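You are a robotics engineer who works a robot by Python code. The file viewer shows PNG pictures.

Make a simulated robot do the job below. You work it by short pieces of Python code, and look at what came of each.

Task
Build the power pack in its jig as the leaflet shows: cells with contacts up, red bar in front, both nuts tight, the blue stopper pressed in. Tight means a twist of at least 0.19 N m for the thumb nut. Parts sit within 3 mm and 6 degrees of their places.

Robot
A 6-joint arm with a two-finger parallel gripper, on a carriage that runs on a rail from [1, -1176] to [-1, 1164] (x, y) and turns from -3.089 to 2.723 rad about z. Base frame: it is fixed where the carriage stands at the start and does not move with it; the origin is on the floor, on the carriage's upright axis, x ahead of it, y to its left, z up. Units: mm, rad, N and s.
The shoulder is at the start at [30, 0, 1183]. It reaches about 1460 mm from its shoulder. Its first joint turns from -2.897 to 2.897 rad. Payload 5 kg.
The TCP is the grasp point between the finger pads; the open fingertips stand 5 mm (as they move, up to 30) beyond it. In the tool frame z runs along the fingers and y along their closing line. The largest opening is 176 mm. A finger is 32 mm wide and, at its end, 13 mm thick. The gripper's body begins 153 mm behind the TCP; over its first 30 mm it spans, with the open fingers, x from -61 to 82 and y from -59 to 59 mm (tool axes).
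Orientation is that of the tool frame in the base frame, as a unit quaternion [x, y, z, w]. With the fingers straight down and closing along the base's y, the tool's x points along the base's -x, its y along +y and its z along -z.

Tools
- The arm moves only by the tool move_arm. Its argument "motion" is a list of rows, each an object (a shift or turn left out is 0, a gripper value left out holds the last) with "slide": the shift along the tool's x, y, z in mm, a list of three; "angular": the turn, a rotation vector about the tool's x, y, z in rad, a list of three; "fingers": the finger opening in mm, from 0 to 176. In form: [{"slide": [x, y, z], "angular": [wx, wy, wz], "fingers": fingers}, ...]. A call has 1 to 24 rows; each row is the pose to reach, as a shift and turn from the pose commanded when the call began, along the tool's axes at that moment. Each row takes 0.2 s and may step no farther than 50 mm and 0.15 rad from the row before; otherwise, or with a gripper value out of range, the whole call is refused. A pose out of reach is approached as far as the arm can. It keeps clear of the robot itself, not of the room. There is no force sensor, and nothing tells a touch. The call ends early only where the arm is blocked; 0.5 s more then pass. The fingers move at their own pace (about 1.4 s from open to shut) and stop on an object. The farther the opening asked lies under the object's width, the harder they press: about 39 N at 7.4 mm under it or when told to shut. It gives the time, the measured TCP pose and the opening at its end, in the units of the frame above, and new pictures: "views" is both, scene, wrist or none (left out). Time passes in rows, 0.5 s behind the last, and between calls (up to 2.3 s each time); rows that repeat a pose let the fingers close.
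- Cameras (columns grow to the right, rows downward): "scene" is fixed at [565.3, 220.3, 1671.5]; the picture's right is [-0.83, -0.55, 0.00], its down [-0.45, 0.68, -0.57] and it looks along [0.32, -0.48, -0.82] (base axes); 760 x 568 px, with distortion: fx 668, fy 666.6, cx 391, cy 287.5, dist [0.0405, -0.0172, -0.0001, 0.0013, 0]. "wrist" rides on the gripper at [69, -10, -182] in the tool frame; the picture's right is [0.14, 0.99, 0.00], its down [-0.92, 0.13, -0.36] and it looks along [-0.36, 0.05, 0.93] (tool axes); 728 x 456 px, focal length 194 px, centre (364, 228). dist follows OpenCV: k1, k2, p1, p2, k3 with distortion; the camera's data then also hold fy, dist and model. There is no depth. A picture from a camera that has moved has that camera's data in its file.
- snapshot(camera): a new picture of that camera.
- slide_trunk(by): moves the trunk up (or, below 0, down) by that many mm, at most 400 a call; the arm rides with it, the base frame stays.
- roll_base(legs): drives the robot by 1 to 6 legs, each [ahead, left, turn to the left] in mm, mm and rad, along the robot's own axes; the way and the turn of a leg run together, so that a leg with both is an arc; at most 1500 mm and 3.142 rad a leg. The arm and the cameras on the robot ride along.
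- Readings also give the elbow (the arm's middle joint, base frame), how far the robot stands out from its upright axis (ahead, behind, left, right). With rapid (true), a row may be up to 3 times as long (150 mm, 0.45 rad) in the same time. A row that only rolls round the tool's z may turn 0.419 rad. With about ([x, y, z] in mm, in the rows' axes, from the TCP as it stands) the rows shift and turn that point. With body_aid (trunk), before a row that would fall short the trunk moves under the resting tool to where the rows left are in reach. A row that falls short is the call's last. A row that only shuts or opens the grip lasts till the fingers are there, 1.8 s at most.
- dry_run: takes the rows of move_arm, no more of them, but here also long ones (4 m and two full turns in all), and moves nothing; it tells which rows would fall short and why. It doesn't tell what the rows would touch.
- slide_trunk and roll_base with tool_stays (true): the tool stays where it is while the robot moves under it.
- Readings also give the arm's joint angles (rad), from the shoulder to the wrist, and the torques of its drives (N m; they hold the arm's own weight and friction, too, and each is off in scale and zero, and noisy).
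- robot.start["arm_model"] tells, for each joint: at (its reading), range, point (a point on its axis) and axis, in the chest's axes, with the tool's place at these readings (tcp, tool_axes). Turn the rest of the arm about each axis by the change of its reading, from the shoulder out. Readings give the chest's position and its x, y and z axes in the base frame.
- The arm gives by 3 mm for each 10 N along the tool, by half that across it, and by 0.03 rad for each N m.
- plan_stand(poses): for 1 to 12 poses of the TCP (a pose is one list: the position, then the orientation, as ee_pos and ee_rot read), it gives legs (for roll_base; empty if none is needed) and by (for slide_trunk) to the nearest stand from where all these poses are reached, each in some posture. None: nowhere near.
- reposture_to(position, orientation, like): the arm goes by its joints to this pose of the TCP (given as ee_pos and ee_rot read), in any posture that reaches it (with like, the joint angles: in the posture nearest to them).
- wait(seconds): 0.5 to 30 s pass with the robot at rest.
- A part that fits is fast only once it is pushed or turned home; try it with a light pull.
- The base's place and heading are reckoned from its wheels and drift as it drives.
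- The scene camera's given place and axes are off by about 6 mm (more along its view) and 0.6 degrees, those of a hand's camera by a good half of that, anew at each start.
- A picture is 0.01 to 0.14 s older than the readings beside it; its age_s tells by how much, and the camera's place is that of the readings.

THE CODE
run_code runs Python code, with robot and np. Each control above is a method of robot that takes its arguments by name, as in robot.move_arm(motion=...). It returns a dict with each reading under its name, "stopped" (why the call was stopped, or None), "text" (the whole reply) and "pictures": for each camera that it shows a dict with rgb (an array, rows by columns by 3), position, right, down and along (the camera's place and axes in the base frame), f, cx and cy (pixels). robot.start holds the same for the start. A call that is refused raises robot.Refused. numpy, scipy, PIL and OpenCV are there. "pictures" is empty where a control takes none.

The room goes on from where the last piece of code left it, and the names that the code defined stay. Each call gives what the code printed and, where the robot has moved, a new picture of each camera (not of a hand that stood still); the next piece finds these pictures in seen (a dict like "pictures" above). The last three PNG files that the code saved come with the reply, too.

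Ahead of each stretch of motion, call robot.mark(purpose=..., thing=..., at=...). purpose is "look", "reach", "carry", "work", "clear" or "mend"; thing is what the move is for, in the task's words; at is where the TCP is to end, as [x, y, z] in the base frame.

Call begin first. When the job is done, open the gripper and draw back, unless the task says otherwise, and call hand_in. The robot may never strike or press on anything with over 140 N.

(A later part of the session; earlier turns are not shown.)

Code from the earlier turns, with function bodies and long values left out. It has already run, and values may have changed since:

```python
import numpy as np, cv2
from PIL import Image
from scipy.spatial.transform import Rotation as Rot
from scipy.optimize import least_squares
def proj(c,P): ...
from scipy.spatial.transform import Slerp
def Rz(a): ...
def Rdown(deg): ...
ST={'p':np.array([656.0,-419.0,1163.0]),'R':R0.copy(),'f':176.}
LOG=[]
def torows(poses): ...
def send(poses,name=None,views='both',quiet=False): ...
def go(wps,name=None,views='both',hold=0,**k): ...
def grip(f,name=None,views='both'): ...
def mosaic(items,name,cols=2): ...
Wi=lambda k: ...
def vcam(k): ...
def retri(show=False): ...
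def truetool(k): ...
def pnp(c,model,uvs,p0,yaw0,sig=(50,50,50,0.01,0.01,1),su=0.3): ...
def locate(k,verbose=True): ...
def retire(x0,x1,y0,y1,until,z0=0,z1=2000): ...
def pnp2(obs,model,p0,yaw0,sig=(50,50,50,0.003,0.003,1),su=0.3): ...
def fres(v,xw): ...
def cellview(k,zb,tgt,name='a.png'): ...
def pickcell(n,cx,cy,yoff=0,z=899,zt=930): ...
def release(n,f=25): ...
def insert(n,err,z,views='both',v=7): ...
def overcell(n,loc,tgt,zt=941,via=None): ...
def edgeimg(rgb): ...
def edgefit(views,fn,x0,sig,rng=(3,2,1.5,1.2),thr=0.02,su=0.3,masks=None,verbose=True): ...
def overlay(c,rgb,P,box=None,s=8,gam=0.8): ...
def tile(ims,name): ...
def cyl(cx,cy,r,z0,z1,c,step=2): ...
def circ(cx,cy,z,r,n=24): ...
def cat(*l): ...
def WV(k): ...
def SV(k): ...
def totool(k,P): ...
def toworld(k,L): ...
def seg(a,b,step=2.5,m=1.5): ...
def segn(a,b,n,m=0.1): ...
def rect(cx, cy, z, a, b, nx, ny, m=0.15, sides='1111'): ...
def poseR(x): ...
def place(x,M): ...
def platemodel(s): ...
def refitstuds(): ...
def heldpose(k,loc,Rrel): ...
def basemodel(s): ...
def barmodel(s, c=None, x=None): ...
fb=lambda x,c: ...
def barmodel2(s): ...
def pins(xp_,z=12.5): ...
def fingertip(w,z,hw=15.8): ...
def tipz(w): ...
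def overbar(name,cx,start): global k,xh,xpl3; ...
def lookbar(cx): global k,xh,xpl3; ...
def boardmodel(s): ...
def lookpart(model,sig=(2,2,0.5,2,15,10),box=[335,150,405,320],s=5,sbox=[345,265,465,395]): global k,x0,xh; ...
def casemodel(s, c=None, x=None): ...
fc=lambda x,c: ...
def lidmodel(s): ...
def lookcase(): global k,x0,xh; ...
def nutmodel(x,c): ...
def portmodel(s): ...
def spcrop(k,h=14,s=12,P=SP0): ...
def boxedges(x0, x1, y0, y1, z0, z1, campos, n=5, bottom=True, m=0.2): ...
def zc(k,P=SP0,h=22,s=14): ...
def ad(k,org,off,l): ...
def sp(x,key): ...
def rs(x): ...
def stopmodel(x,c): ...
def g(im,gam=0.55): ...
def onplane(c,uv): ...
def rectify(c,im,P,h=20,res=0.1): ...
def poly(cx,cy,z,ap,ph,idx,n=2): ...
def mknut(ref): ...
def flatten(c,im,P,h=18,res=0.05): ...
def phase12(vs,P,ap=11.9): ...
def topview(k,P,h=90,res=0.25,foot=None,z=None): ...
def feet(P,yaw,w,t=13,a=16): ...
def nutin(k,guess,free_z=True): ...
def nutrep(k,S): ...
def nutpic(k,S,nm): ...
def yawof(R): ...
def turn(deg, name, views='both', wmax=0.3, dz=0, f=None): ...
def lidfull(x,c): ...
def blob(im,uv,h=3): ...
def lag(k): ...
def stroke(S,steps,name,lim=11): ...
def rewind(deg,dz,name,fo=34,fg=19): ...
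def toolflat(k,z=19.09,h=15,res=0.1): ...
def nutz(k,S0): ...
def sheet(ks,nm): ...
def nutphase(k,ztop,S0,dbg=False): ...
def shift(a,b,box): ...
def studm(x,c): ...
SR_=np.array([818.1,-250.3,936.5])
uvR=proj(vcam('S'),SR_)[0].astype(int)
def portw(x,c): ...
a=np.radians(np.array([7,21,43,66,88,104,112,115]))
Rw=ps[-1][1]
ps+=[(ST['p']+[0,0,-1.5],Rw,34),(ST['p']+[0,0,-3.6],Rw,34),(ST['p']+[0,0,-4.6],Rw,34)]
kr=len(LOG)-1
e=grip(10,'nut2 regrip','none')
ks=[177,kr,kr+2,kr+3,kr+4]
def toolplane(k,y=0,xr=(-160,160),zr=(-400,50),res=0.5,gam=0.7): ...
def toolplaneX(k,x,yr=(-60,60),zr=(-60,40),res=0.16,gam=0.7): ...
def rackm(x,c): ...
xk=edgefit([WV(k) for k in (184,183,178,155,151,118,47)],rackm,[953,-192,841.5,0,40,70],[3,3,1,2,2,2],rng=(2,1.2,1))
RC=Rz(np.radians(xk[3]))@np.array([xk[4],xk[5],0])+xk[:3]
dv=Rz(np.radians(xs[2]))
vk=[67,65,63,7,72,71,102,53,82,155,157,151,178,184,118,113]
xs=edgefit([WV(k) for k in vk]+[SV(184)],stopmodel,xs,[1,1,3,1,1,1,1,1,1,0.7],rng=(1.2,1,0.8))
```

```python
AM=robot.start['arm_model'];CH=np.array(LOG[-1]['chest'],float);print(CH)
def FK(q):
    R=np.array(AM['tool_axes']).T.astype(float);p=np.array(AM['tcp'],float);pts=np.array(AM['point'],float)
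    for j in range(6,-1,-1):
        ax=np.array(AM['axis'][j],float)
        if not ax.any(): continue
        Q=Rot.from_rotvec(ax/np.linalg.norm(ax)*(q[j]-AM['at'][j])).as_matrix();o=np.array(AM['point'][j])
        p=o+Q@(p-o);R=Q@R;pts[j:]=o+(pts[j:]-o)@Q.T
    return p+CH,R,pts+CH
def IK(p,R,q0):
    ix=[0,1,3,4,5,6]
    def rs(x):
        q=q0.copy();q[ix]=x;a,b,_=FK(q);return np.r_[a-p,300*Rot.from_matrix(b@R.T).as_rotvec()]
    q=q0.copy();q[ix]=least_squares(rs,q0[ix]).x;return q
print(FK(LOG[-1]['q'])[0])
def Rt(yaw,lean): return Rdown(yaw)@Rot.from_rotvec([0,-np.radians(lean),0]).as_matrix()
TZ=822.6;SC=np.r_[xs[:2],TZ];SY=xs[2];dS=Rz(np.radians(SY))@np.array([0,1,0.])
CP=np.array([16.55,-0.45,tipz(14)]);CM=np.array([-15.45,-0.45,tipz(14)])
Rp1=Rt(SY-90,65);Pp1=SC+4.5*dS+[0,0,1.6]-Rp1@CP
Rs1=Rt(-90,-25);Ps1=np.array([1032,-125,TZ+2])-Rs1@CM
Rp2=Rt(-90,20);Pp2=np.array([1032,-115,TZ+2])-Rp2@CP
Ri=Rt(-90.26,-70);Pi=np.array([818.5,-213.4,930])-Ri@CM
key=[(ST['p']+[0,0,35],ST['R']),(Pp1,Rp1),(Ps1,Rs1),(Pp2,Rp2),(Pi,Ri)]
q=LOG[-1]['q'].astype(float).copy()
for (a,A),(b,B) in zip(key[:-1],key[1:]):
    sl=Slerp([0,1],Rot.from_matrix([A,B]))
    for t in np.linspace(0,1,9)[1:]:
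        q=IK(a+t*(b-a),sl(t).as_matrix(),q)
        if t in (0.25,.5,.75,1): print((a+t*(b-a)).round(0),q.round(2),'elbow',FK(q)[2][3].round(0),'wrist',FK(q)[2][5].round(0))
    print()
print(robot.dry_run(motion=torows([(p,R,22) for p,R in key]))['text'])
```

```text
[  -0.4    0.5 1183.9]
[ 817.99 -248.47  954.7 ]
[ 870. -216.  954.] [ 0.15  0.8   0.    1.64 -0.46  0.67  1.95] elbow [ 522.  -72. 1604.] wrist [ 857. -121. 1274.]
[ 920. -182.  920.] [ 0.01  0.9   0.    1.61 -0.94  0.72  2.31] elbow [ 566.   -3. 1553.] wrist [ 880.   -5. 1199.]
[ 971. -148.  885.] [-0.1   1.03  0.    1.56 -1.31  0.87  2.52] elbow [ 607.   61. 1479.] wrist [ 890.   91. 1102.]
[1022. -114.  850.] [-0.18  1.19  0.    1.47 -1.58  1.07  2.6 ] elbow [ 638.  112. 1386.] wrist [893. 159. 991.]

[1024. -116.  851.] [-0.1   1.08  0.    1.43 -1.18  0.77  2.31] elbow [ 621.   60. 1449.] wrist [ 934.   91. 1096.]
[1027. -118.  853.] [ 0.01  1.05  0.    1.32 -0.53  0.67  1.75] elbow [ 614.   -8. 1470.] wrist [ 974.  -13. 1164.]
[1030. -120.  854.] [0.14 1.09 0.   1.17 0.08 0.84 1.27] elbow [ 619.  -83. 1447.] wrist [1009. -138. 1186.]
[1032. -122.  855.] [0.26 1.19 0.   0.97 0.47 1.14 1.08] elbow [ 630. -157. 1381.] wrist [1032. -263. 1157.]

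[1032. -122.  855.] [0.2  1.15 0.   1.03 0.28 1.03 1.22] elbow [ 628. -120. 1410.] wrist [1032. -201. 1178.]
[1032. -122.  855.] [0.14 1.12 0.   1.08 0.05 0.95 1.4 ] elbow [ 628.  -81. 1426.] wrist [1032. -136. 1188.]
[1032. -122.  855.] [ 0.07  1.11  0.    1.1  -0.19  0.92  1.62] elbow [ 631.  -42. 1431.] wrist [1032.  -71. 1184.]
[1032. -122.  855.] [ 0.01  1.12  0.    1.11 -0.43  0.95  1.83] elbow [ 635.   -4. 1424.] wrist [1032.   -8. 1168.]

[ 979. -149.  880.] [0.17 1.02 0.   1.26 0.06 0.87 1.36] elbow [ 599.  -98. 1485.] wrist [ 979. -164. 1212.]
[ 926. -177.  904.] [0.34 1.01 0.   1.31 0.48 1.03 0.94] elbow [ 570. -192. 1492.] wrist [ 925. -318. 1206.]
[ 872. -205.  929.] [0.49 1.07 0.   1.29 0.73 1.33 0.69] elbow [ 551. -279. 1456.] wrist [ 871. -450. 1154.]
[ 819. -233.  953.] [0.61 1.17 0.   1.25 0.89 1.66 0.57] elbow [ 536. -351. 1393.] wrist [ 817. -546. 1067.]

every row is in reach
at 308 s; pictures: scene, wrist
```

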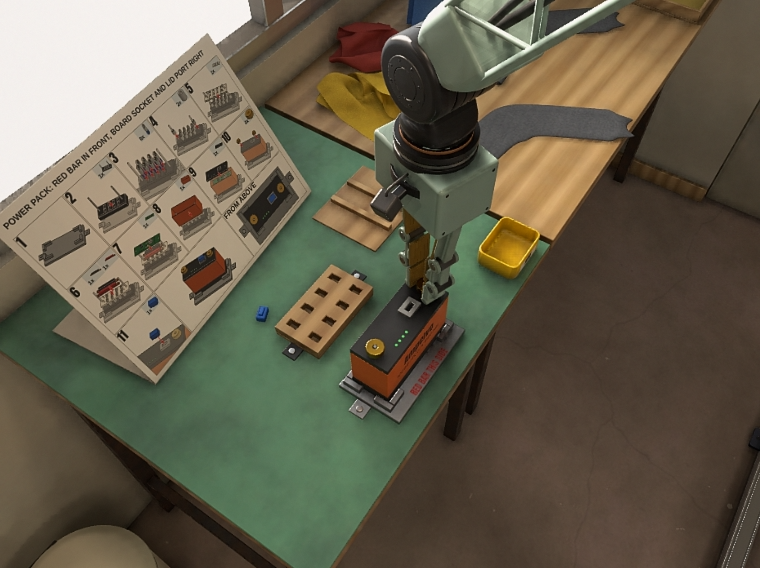

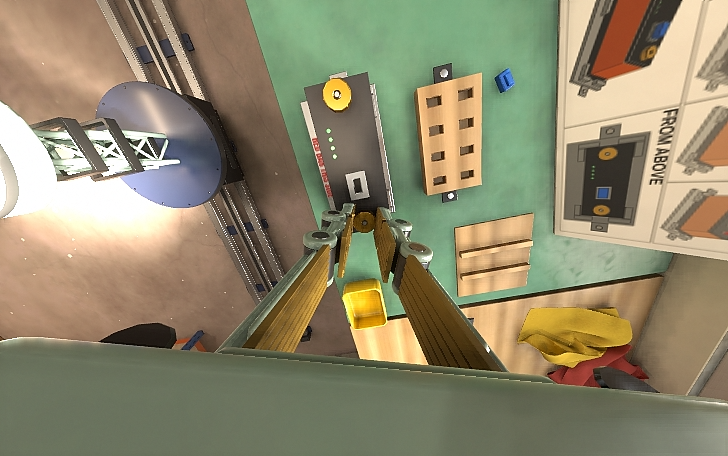

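```python
robot.mark(purpose='clear',thing='thumb nut',at=[818.8,-249.4,995])
e=grip(34,'nut2 release','none');assert e['w']>31
retire(830,870,-335,-295,157,820,845)
robot.mark(purpose='reach',thing='blue stopper',at=[float(v) for v in Pp1.round(1)])
sl=Slerp([0,1],Rot.from_matrix([ST['R'],Rp1]))
go([dict(p=ST['p']+[0,0,42],b=20),dict(p=[985,-135,965],R=sl(0.72).as_matrix(),f=22,b=45),dict(p=Pp1+[0,0,48],R=Rp1,b=14),dict(p=Pp1+[0,0,18],v=16)],'stopper hover')
k=len(LOG)-1;locate(k)
print('corner in stopper axes',Rz(np.radians(SY)).T@(toworld(k,CP)-SC))
c=vcam(k);uvS=proj(vcam('S'),SC)[0].astype(int)
tile([overlay(c,Wi(k),stopmodel(xs,c)[0],box=[330,185,400,255],s=11),np.array(Image.fromarray(g(SV(k)[1],0.7)[uvS[1]-45:uvS[1]+45,uvS[0]-35:uvS[0]+55]).resize((770,770),Image.BICUBIC))],'z1.png')
```

```text
#185 nut2 release t 308.4 cmd [ 818.83 -249.39  954.23] d [-1.5 -0.  -0.9] drot [0.5 2.8 0.9] w 33.1 stop None
    q [ 0.3   0.78  0.    1.66 -0.    0.71  1.62] tq [  2.88 -94.69  -0.23 -16.38   0.35   0.17   0.06]
#186 stopper hover t 311.7 cmd [1021.75 -114.37  868.29] d [-1.9  0.4  0.6] drot [-1.9 -2.9 -0. ] w 22.4 stop None
    by cam: d [-2.1  0.8  2.5] drot [-4.9 -7.5  0.1]
    q [-0.18  1.16  0.    1.49 -1.58  1.07  2.6 ] tq [   3.15 -107.35    0.96  -13.15   -0.65    1.87   -0.09]
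  loc 186 88 med 0.23 true-cmd [-0.21 -1.08  2.49] [-4.8 -7.4 -0.5]
corner in stopper axes [-0.54  3.42 22.21]
at 312 s; pictures: scene, wrist, z1.png
```

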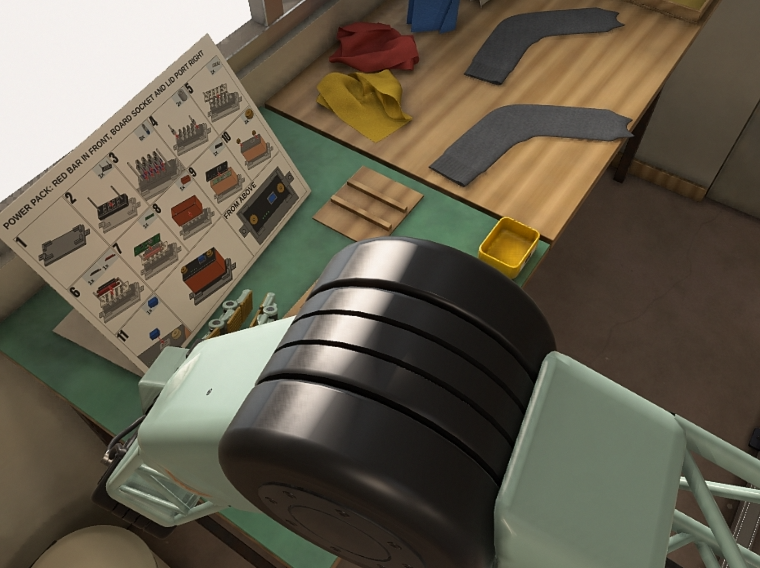

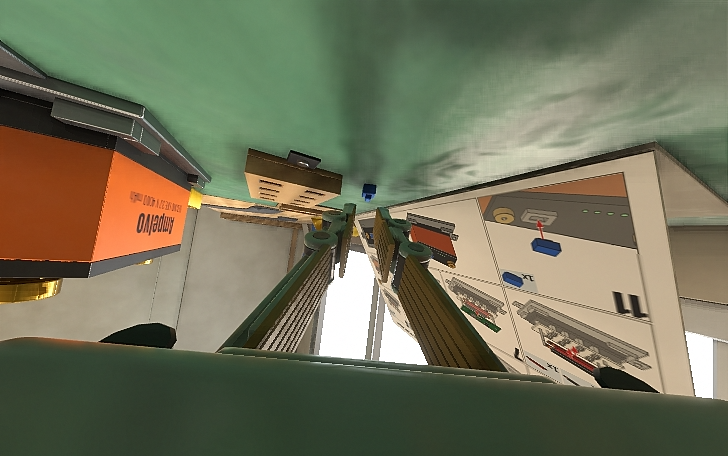

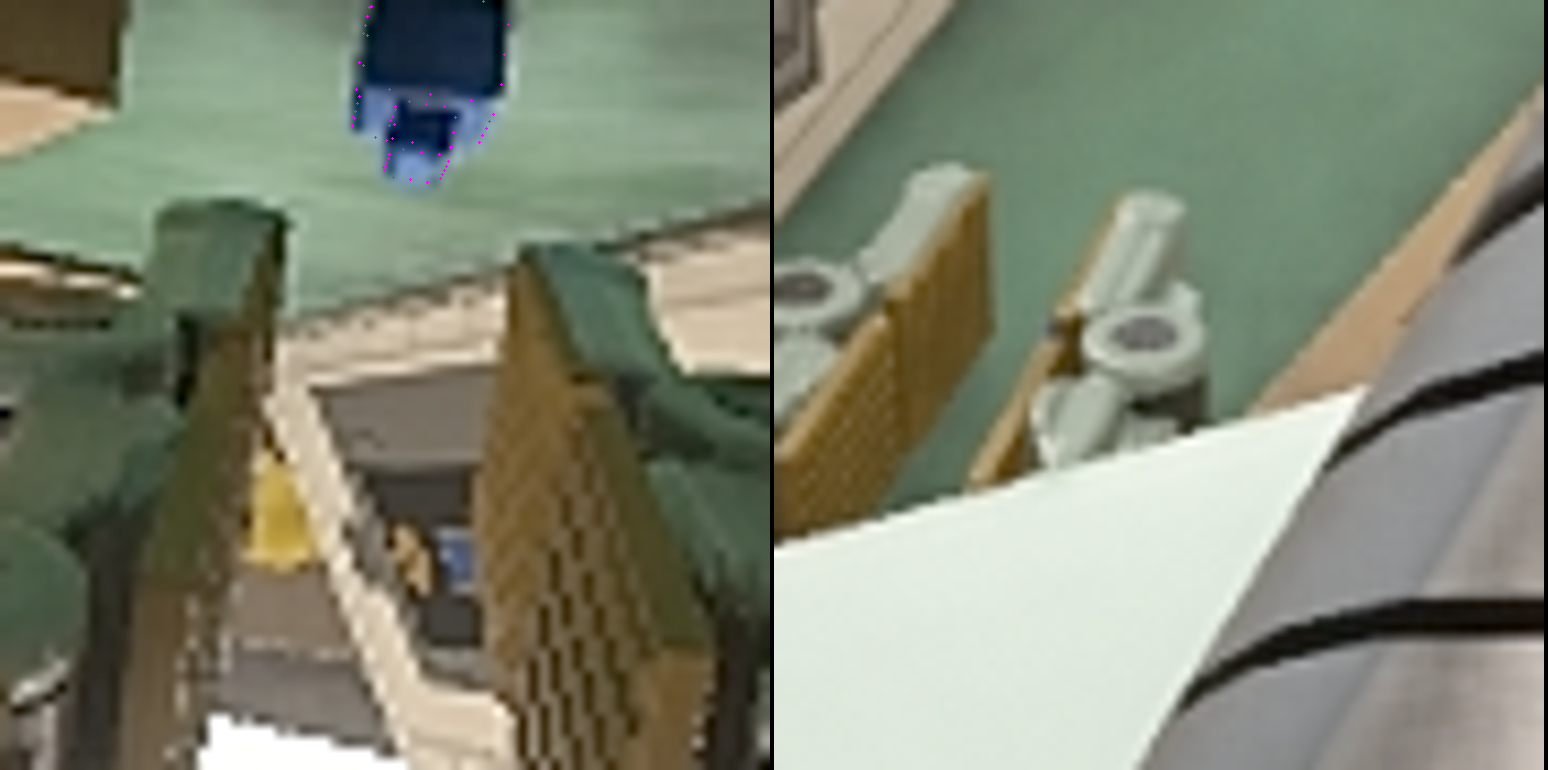

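```python
def padpts(k,w):
    L=[]
    for s in (1,-1):
        y=-0.45+s*w/2;z=tipz(w)
        L+=[segn([-15.45,y,z],[16.55,y,z],9,0),segn([-15.45,y,z],[-15.45,y,z-30],8,0),segn([16.55,y,z],[16.55,y,z-30],8,0)]
    p,R=truetool(k);return p+cat(*L)[0]@R.T
k=186
tile([overlay(vcam('S'),SV(k)[1],padpts(k,22.2),s=12,gam=0.7),overlay(vcam(k),Wi(k),padpts(k,22.2),s=12,gam=0.6)],'z2.png')
```

```text
at 312 s; pictures: z2.png
```

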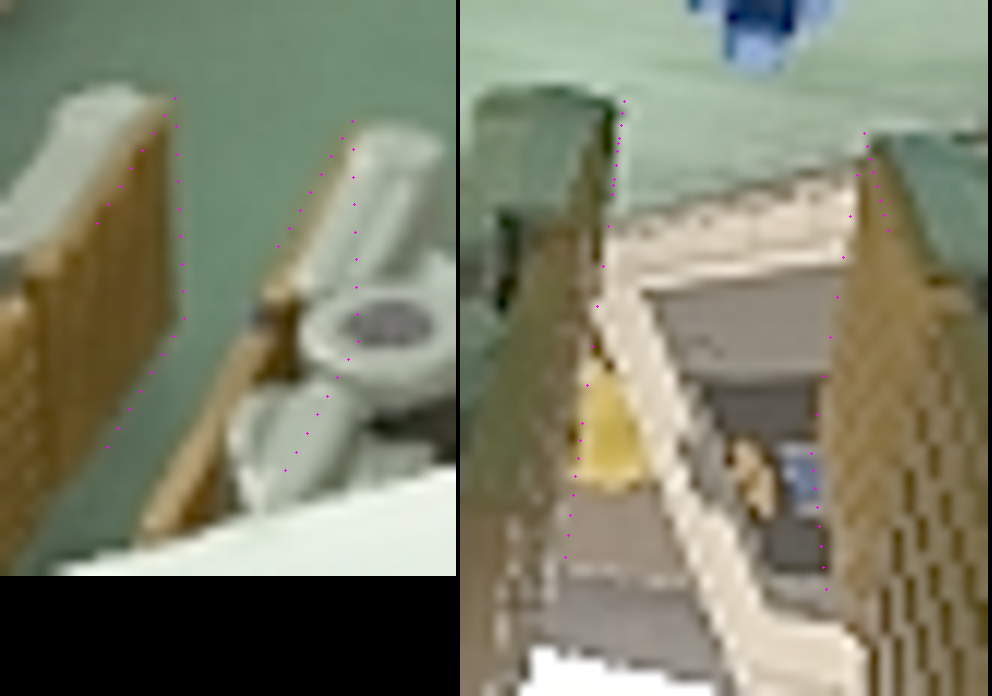

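```python
RS=Rz(np.radians(SY))
d=RS@np.array([0.3,0.6,-20.2])
go(dict(p=ST['p']+d,v=9),'stopper down')
k=len(LOG)-1;locate(k)
cs=RS.T@(toworld(k,CP)-SC);print('corner in stopper axes',cs)
c=vcam(k)
tile([overlay(c,Wi(k),np.vstack([stopmodel(xs,c)[0],padpts(k,22.2)]),box=[335,190,395,245],s=13,gam=0.6),overlay(vcam('S'),SV(k)[1],np.vstack([stopmodel(xs,vcam('S'))[0],padpts(k,22.2)]),s=13,gam=0.7)],'z3.png')
```

```text
#187 stopper down t 312.6 cmd [1021.76 -113.7   848.09] d [-0.5 -0.9  0.1] drot [-0.5 -3.8  0.9] w 22.4 stop None
    by cam: d [-1.  -0.6  1.5] drot [-2.4 -3.4  0.1]
    q [-0.18  1.19  0.    1.48 -1.58  1.07  2.61] tq [   3.45 -112.66    0.5   -13.25   -0.89    1.93    0.14]
  loc 187 58 med 0.27 true-cmd [ 0.01 -1.83  2.8 ] [-2.9 -3.6 -0.1]
corner in stopper axes [-0.42  3.33  2.27]
at 313 s; pictures: scene, wrist, z3.png
```

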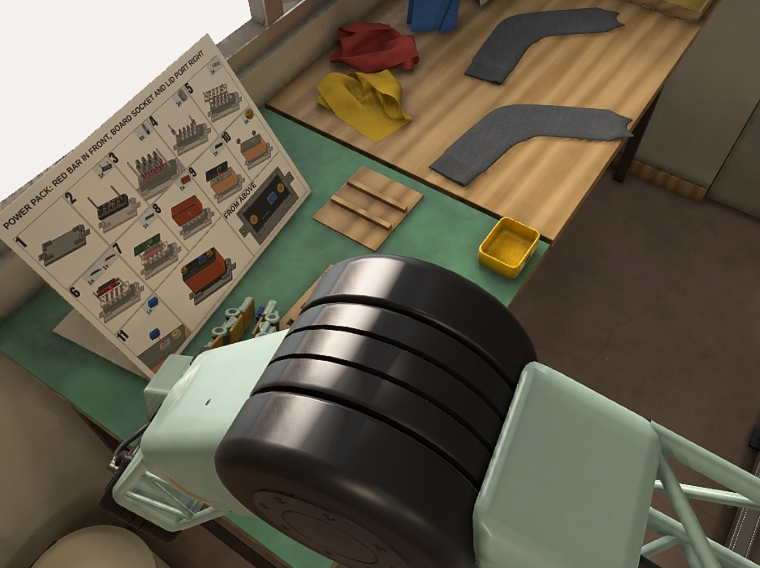

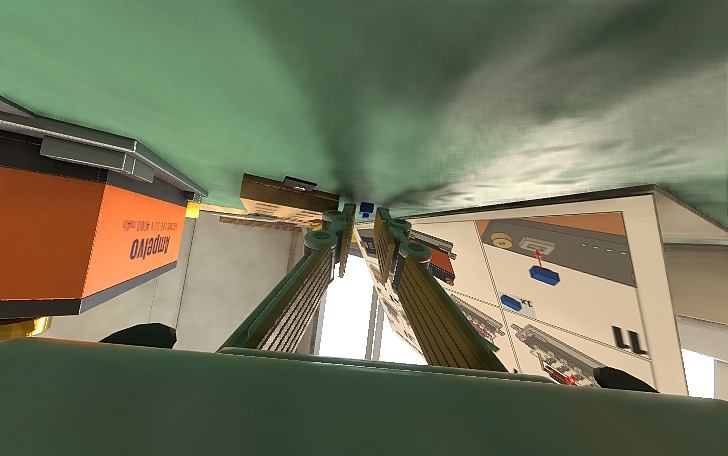

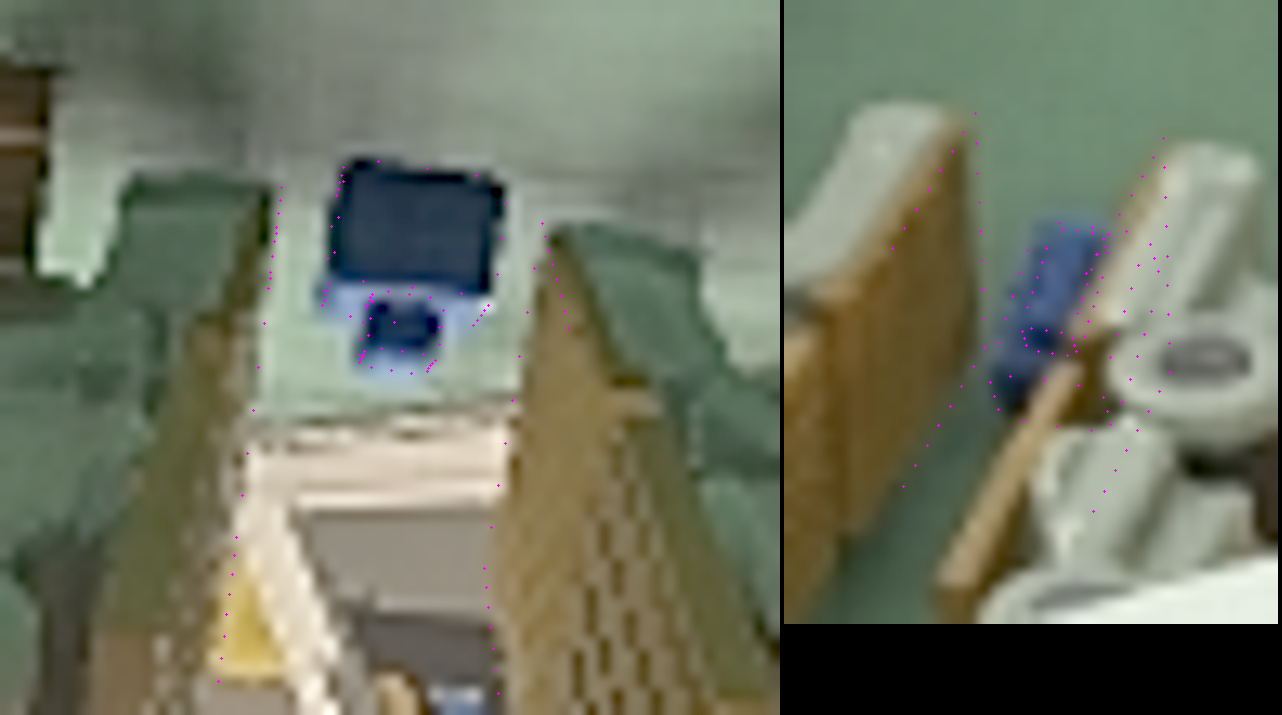

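```python
p=ST['p']+RS@np.array([0.4,1.3,-0.6])
e=send([(p,ST['R'],22),(p,ST['R'],22),(p,ST['R'],5)],'stopper grip');k=len(LOG)-1;locate(k);KG=k
print('corner in stopper axes',RS.T@(toworld(k,CP)-SC),'w',e['w'])
c=vcam(k)
tile([overlay(c,Wi(k),np.vstack([stopmodel(xs,c)[0],padpts(k,14)]),box=[335,190,395,245],s=13,gam=0.6),overlay(vcam('S'),SV(k)[1],np.vstack([stopmodel(xs,vcam('S'))[0],padpts(k,14)]),s=13,gam=0.7)],'z4.png')
```

```text
#188 stopper grip t 313.6 cmd [1021.57 -112.36  847.49] d [-1.6 -0.  -0.5] drot [-0.5 -3.8  0.9] w 14.0 stop None
    by cam: d [-1.1 -0.9  1. ] drot [-1.  -4.6  2.2]
    q [-0.18  1.19  0.    1.48 -1.58  1.07  2.61] tq [   4.38 -110.5     0.79  -12.78   -0.6     1.8    -0.22]
  loc 188 58 med 0.27 true-cmd [-0.03 -2.18  2.27] [-1.6 -5.   2.3]
corner in stopper axes [-0.12  4.35  1.13] w 14.0
at 314 s; pictures: scene, wrist, z4.png
```

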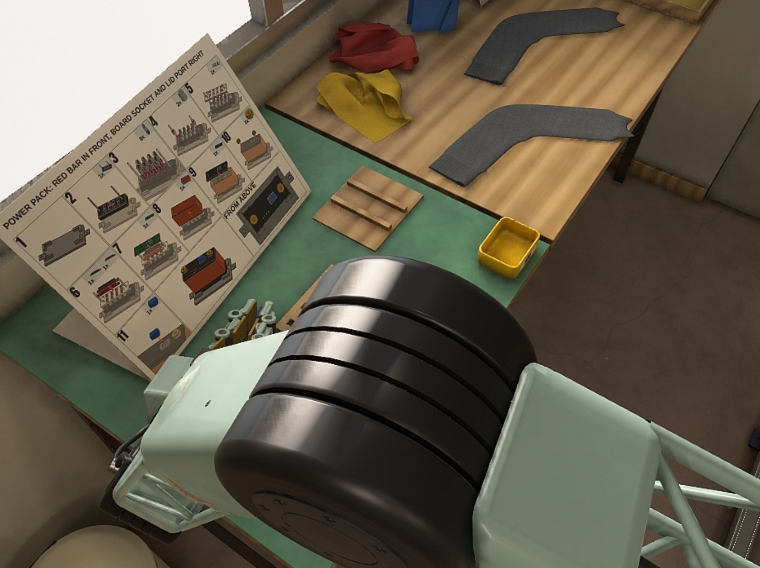

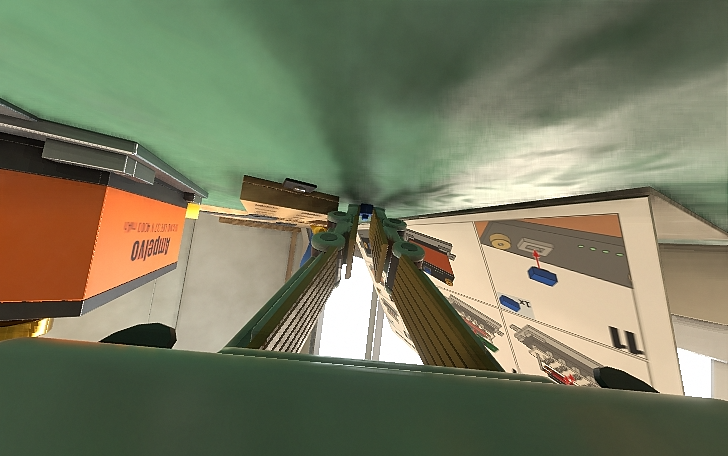

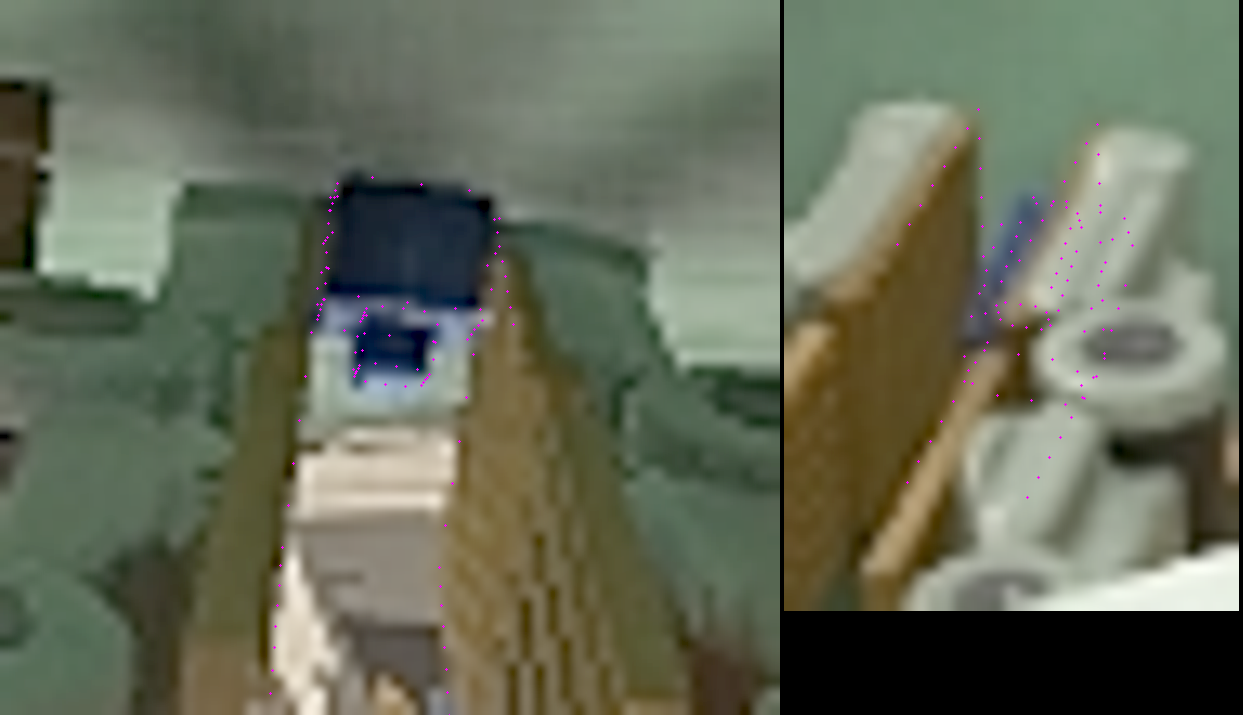

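```python
pg,Rg=truetool(KG);Rrel=Rg.T@RS;loc=totool(KG,[xs[0],xs[1],xs[9]]);loc[1]=-0.45;print(loc,Rot.from_matrix(Rrel).as_euler('xyz',degrees=True))
# the pads square it up about the closing line
yv=np.array([0,1,0.]);xo=yv*np.sign(Rrel[1,0]);yo=Rrel[:,1]-xo*(Rrel[:,1]@xo);yo/=np.linalg.norm(yo);Rrel=np.c_[xo,yo,np.cross(xo,yo)]
retire(1010,1050,-155,-112,188,815,850)
Ro=np.array([[1,0,0],[0,0,1],[0,-1,0.]]).T
Rs1=Ro@Rrel.T;END=loc+Rrel@np.array([0,-10.85,4.9])
SP2=np.array([1032,-128,TZ+0.1]);Ps1=SP2-Rs1@END;print(Ps1,'low corner over table',(Ps1+Rs1@CM)[2]-TZ,'lean',np.degrees(np.arccos(-Rs1[2,2])))
robot.mark(purpose='carry',thing='blue stopper',at=[float(v) for v in Ps1.round(1)])
sl=Slerp([0,1],Rot.from_matrix([ST['R'],Rs1]))
go([dict(p=ST['p']+[0,0,26],b=12),dict(p=(Pp1+Ps1)/2+[0,0,40],R=sl(0.5).as_matrix(),b=12),dict(p=Ps1+[0,0,24],R=Rs1,b=8),dict(p=Ps1+[0,0,7],v=10)],'stopper swing')
k=len(LOG)-1;locate(k);print('end over spot',toworld(k,END)-SP2,'low corner',toworld(k,CM)[2]-TZ)
def objm(o,R,c,dims=None,ref=None):
    a,b,h,a2,b2,h2=xs[3:9] if dims is None else dims
    oo,RR=ref or (o,R);cp=RR.T@(c['position']-oo)*100
    M=cat(boxedges(-a,a,-b,b,0,h,cp),boxedges(-a2,a2,-b2,b2,h,h+h2,cp));return M[0]@R.T+o,M[1]@R.T
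def heldview(k,nm,extra=None):
    p,R=truetool(k);o=p+R@loc;ims=[]
    for c,im in (WV(k),SV(k)):
        P=objm(o,R@Rrel,c)[0]
        if extra is not None: P=np.vstack([P,extra])
        u=proj(c,o+R@Rrel@[0,0,7])[0].astype(int);box=[u[0]-22,u[1]-22,u[0]+22,u[1]+22]
        ims+=[overlay(c,im,P,box=box,s=10,gam=0.7),overlay(c,im,P[:1]+1000,box=box,s=10,gam=0.7)]
    tile(ims,nm)
heldview(k,'z5.png')
```

```text
[15.55 -0.45 30.56] [-114.8    -0.21   89.86]
[1032.45 -150.03  854.77] low corner over table 1.8761389249424383 lean 24.798334184399497
#189 stopper swing t 317.2 cmd [1032.45 -150.03  861.77] d [-0.9  1.9 -1. ] drot [ 1.9  2.3 -3.8] w 14.0 stop None
    by cam: d [ 0.1 -0.4 -0.6] drot [ 0.3  1.3 -2.9]
    q [0.28 1.2  0.   0.93 0.45 1.18 1.08] tq [   2.   -119.92    0.17  -18.98    1.13    0.59   -0.19]
  loc 189 137 med 0.18 true-cmd [ 0.28 -0.2  -0.  ] [ 0.6  1.7 -3.5]
end over spot [ 0.3  -0.18  7.01] low corner 8.874933296236009
Traceback (most recent call last):
  File "code133", line 24, in <module>
    heldview(k,'z5.png')
    ~~~~~~~~^^^^^^^^^^^^
  File "code133", line 22, in heldview
    ims+=[overlay(c,im,P,box=box,s=10,gam=0.7),overlay(c,im,P[:1]+1000,box=box,s=10,gam=0.7)]
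                                               ~~~~~~~^^^^^^^^^^^^^^^^^^^^^^^^^^^^^^^^^^^^^^
  File "code37", line 36, in overlay
    for u in (uv-[x0,y0])*s: cv2.circle(im,(int(round(u[0])),int(round(u[1]))),1,(255,0,255),-1)
                             ~~~~~~~~~~^^^^^^^^^^^^^^^^^^^^^^^^^^^^^^^^^^^^^^^^^^^^^^^^^^^^^^^^^
cv2.error: OpenCV(4.12.0) :-1: error: (-5:Bad argument) in function 'circle'
> Overload resolution failed:
>  - Can't parse 'center'. Sequence item with index 0 has a wrong type
>  - Can't parse 'center'. Sequence item with index 0 has a wrong type
at 317 s; pictures: scene, wrist
```

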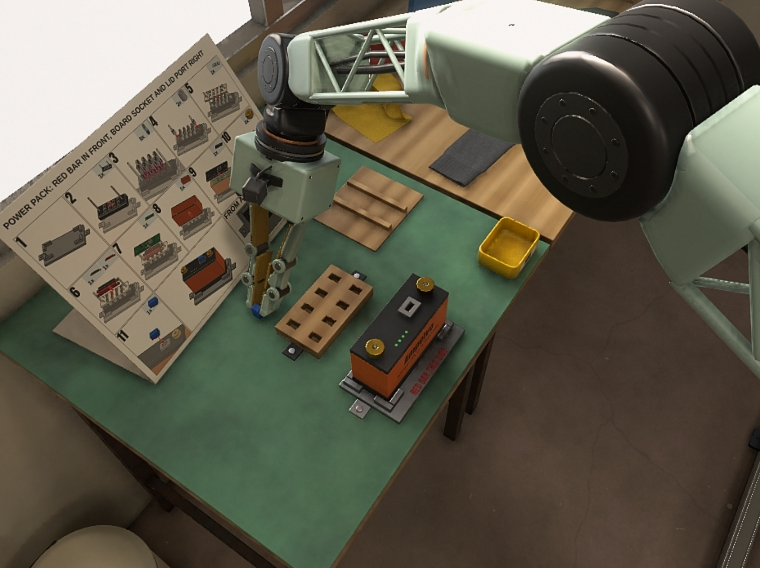

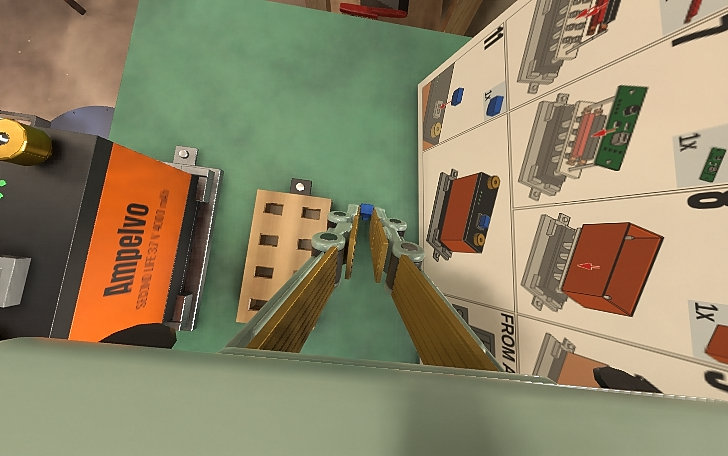

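```python
def plain(im,box,s,gam=0.7): return g(np.array(Image.fromarray(im[box[1]:box[3],box[0]:box[2]]).resize(((box[2]-box[0])*s,(box[3]-box[1])*s),Image.BICUBIC)),gam)
def heldview(k,nm,extra=None,h=16,s=14):
    p,R=truetool(k);o=p+R@loc;ims=[]
    for c,im in (WV(k),SV(k)):
        P=objm(o,R@Rrel,c)[0]
        if extra is not None: P=np.vstack([P,extra])
        u=proj(c,o+R@Rrel@[0,0,7])[0].astype(int);box=[int(v) for v in (u[0]-h,u[1]-h,u[0]+h,u[1]+h)]
        ims+=[overlay(c,im,P,box=box,s=s,gam=0.7),plain(im,box,s)]
    tile(ims,nm)
heldview(189,'z6.png')
```

```text
at 317 s; pictures: z6.png
```

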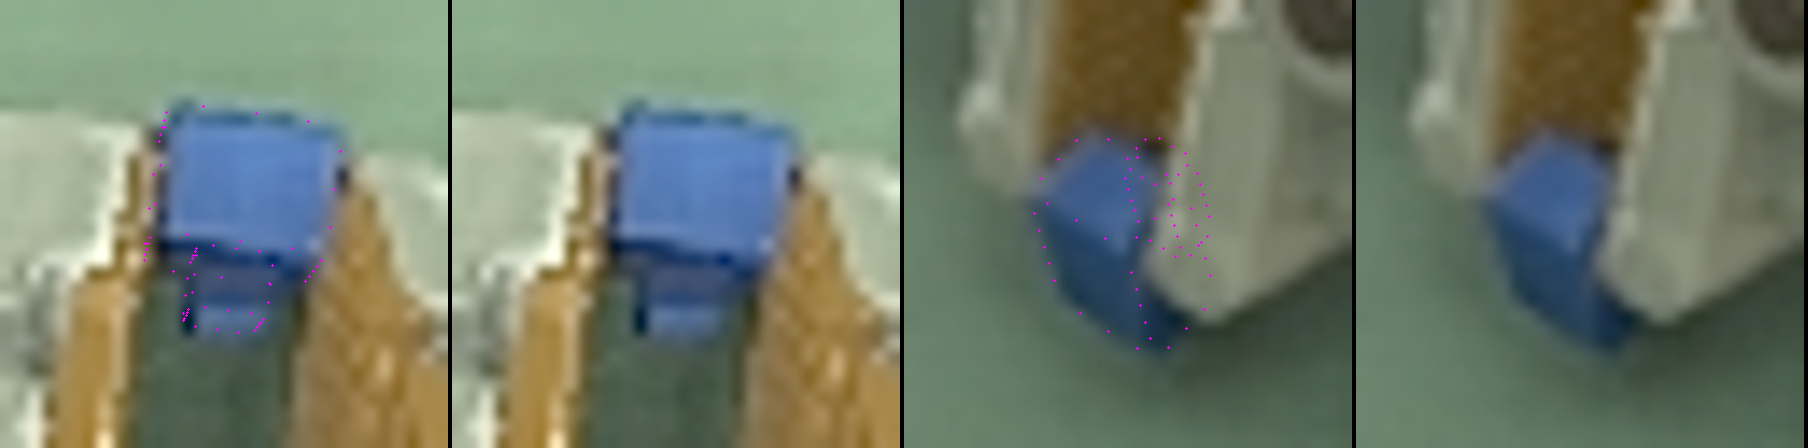

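```python
go(dict(p=ST['p']+[0,0,-7.2],v=4),'stopper stand')
k=len(LOG)-1;locate(k);en=toworld(k,END);print('end over spot',en-SP2,'low corner',toworld(k,CM)[2]-TZ)
assert en[2]-TZ<1.0
heldview(k,'z7.png');KS=k
```

```text
#190 stopper stand t 317.9 cmd [1032.45 -150.03  854.57] d [-0.7  1.1 -0.8] drot [ 1.9  2.3 -3.8] w 14.0 stop None
    by cam: d [ 0.1 -0.4 -0.6] drot [-0.2 -0.1 -4.1]
    q [0.28 1.21 0.   0.93 0.45 1.17 1.08] tq [   2.64 -120.65   -0.05  -19.4     1.17    0.51    0.17]
  loc 190 132 med 0.20 true-cmd [ 0.32 -0.21  0.28] [-1.2  1.1 -3.4]
end over spot [ 0.36 -0.25  0.06] low corner 1.9642348297713852
at 318 s; pictures: scene, wrist, z7.png
```

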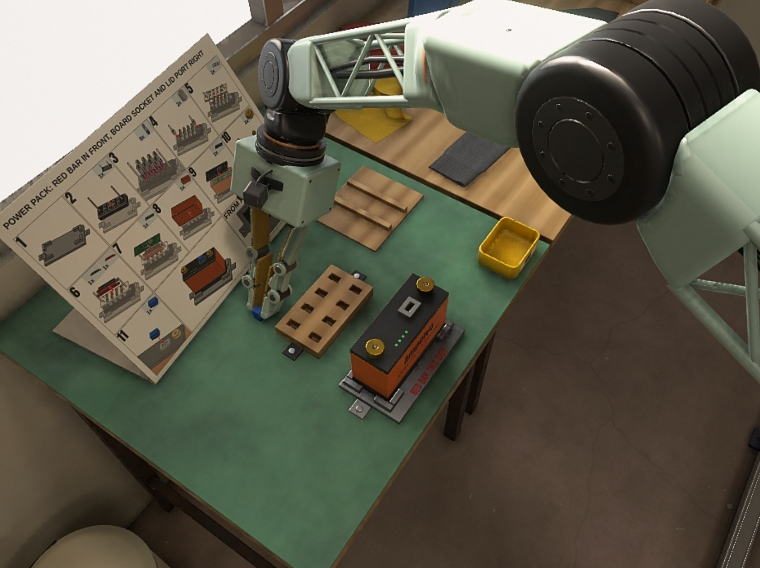

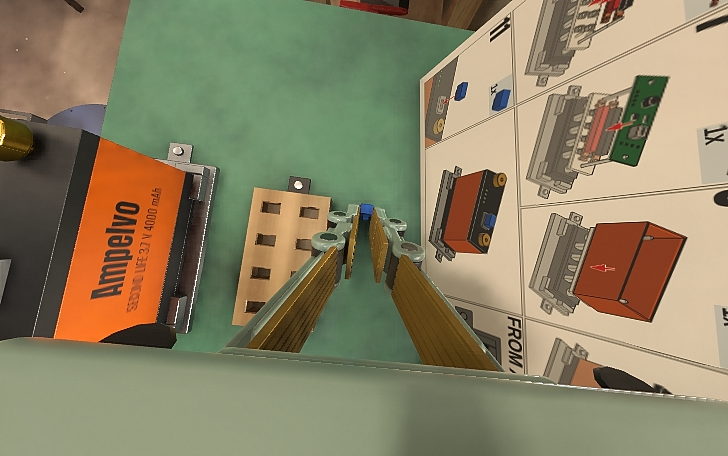

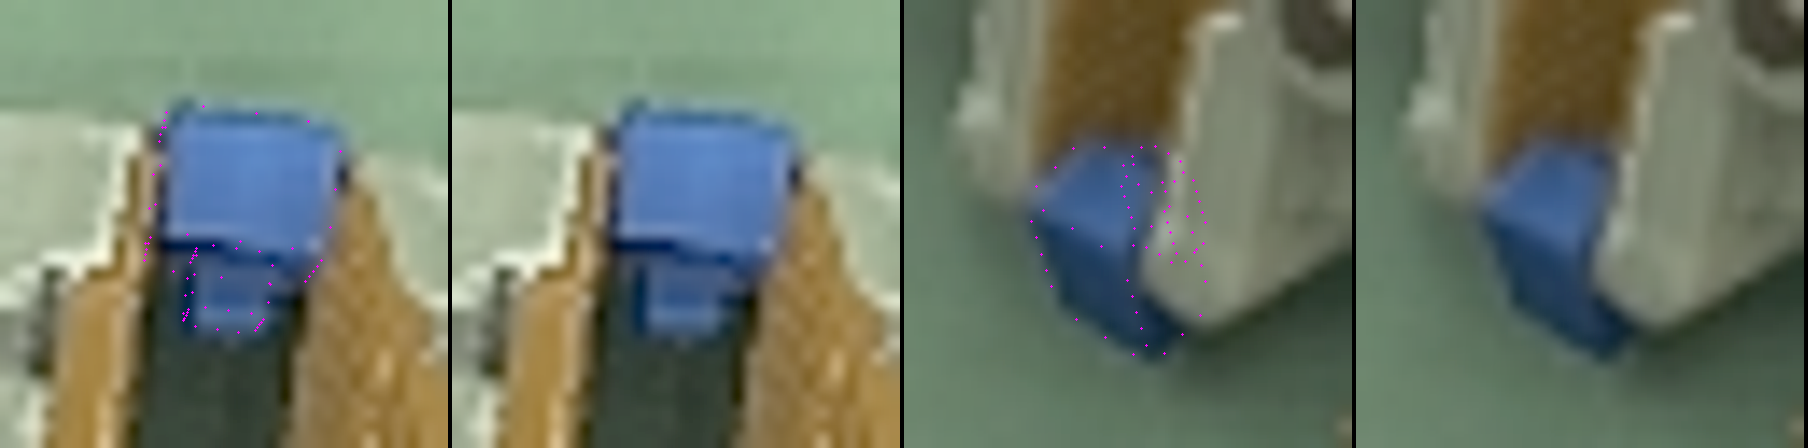

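```python
robot.mark(purpose='clear',thing='blue stopper',at=[float(v) for v in ST['p'].round(1)])
e=grip(24,'stopper let stand');k=len(LOG)-1;locate(k);assert e['w']>22
p,R=truetool(KS);o2=p+R@loc;R2=R@Rrel
def stand(x,c):
    Rr=Rz(np.radians(x[3]))@Ro;return objm(np.array(x[:3]),Rr,c,ref=(o2,Ro))
x2s=edgefit([WV(k)],stand,[*o2,0],[1.5,1.5,.1,3],rng=(1.5,1,0.8));print(o2)
ims=[]
for c,im in (WV(k),SV(k)):
    u=proj(c,o2+[0,-7,0])[0].astype(int);box=[int(v) for v in (u[0]-16,u[1]-16,u[0]+16,u[1]+16)]
    ims+=[overlay(c,im,stand(x2s,c)[0],box=box,s=14,gam=0.7),plain(im,box,14)]
tile(ims,'z8.png')
```

```text
#191 stopper let stand t 318.7 cmd [1032.45 -150.03  854.57] d [-0.7  1.1 -0.8] drot [ 0.5  0.9 -4.1] w 24.1 stop None
    by cam: d [ 0.1 -0.4 -0.7] drot [-1.2 -0.7 -4.4]
    q [0.28 1.21 0.   0.94 0.45 1.17 1.08] tq [   2.76 -119.26    0.47  -19.53    1.44    0.53   -0.29]
  loc 191 129 med 0.20 true-cmd [ 0.24 -0.35  0.28] [-1.9  0.4 -3.7]
  fit [1032.306 -123.086  833.598    2.101] sd [0.244 0.178 0.1   1.309] n [58] med 0.58
[1032.38 -123.34  833.6 ]
at 319 s; pictures: scene, wrist, z8.png
```

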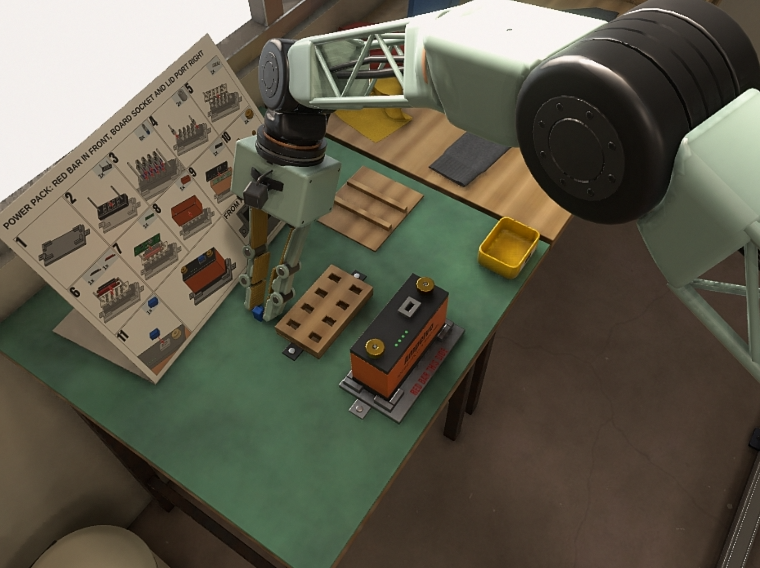

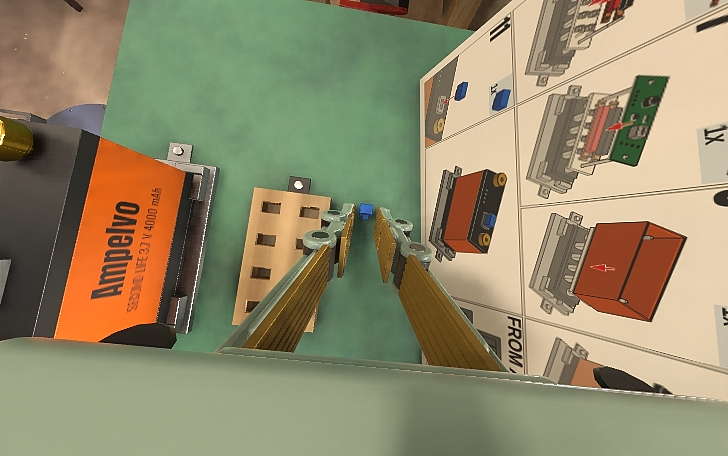

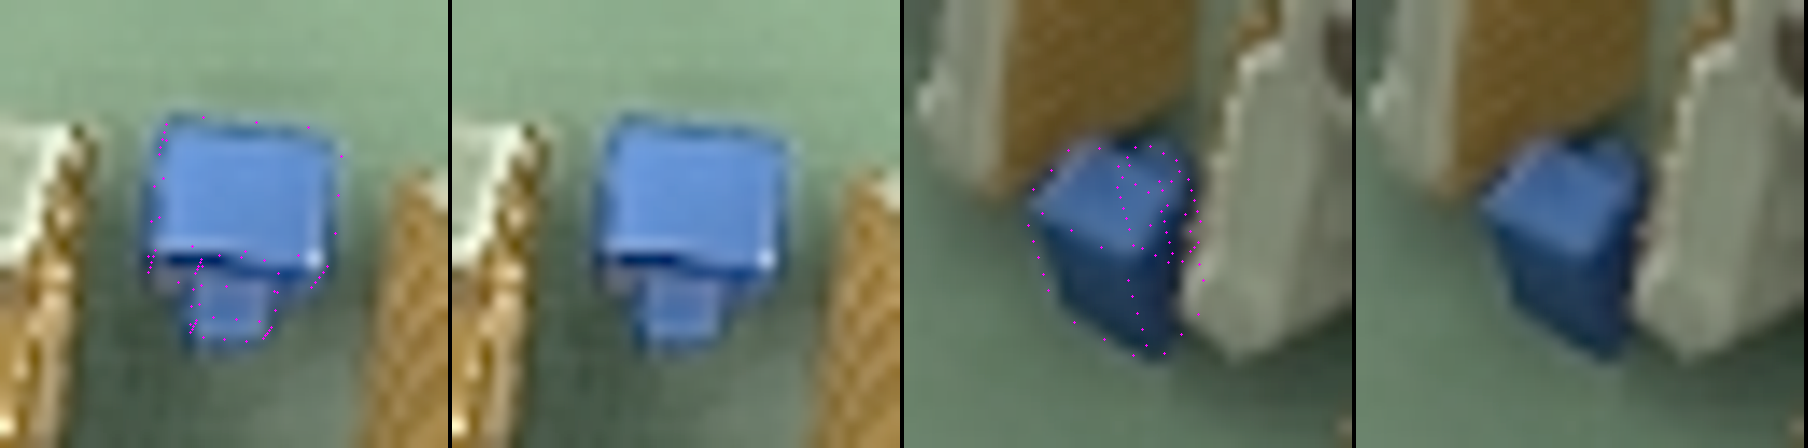

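```python
CP=np.array([16.55,-0.3,tipz(14)]);CM=np.array([-15.45,-0.3,tipz(14)])
Rp2=Rt(-90,20);OS=np.array([1032.3,-123.5,TZ])
Pp2=OS+[0,-8.0,2.3+32*np.sin(np.radians(20))]-Rp2@CM;print(Pp2)
robot.mark(purpose='reach',thing='blue stopper',at=[float(v) for v in Pp2.round(1)])
sl=Slerp([0,1],Rot.from_matrix([ST['R'],Rp2]))
go([dict(p=ST['p']+[0,2,5],R=sl(0.08).as_matrix(),f=26,b=2),dict(p=Pp2+[0,-2,8],R=sl(0.92).as_matrix(),b=2),dict(p=Pp2+[0,0.4,3.5],R=Rp2,v=6)],'stopper reswing')
k=len(LOG)-1;locate(k)
x2s=edgefit([WV(k),WV(191),SV(191)],stand,[*o2,0],[1.5,1.5,.5,3],rng=(1.5,1,0.8))
print('CM rel',toworld(k,CM)-[x2s[0],x2s[1],TZ],'CP height',toworld(k,CP)[2]-TZ)
def standview(k,nm):
    ims=[]
    for c,im in (WV(k),SV(k)):
        u=proj(c,o2+[0,-7,0])[0].astype(int);box=[int(v) for v in (u[0]-16,u[1]-16,u[0]+16,u[1]+16)]
        ims+=[overlay(c,im,stand(x2s,c)[0],box=box,s=14,gam=0.7),plain(im,box,14)]
    tile(ims,nm)
standview(k,'z9.png')
```

```text
[1032.6  -108.01  855.21]
#192 stopper reswing t 320.8 cmd [1032.6  -107.61  858.71] d [-0.5 -0.5  1.3] drot [ 6.7 -1.4  0.2] w 25.8 stop None
    by cam: d [-0.  -1.9  2.1] drot [ 1.3 -1.2  0.1]
    q [-0.01  1.12  0.    1.12 -0.43  0.95  1.83] tq [   2.51 -114.06   -0.19  -19.75   -0.25    0.09   -0.11]
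  loc 192 88 med 0.27 true-cmd [-0.44 -2.12  1.96] [ 2.9 -0.4 -2.3]
  fit [1031.752 -123.327  833.617    2.475] sd [0.128 0.131 0.225 0.818] n [51, 54, 46] med 0.46
CM rel [ 0.07 -9.84 18.64] CP height 7.781992452280633
at 321 s; pictures: scene, wrist, z9.png
```

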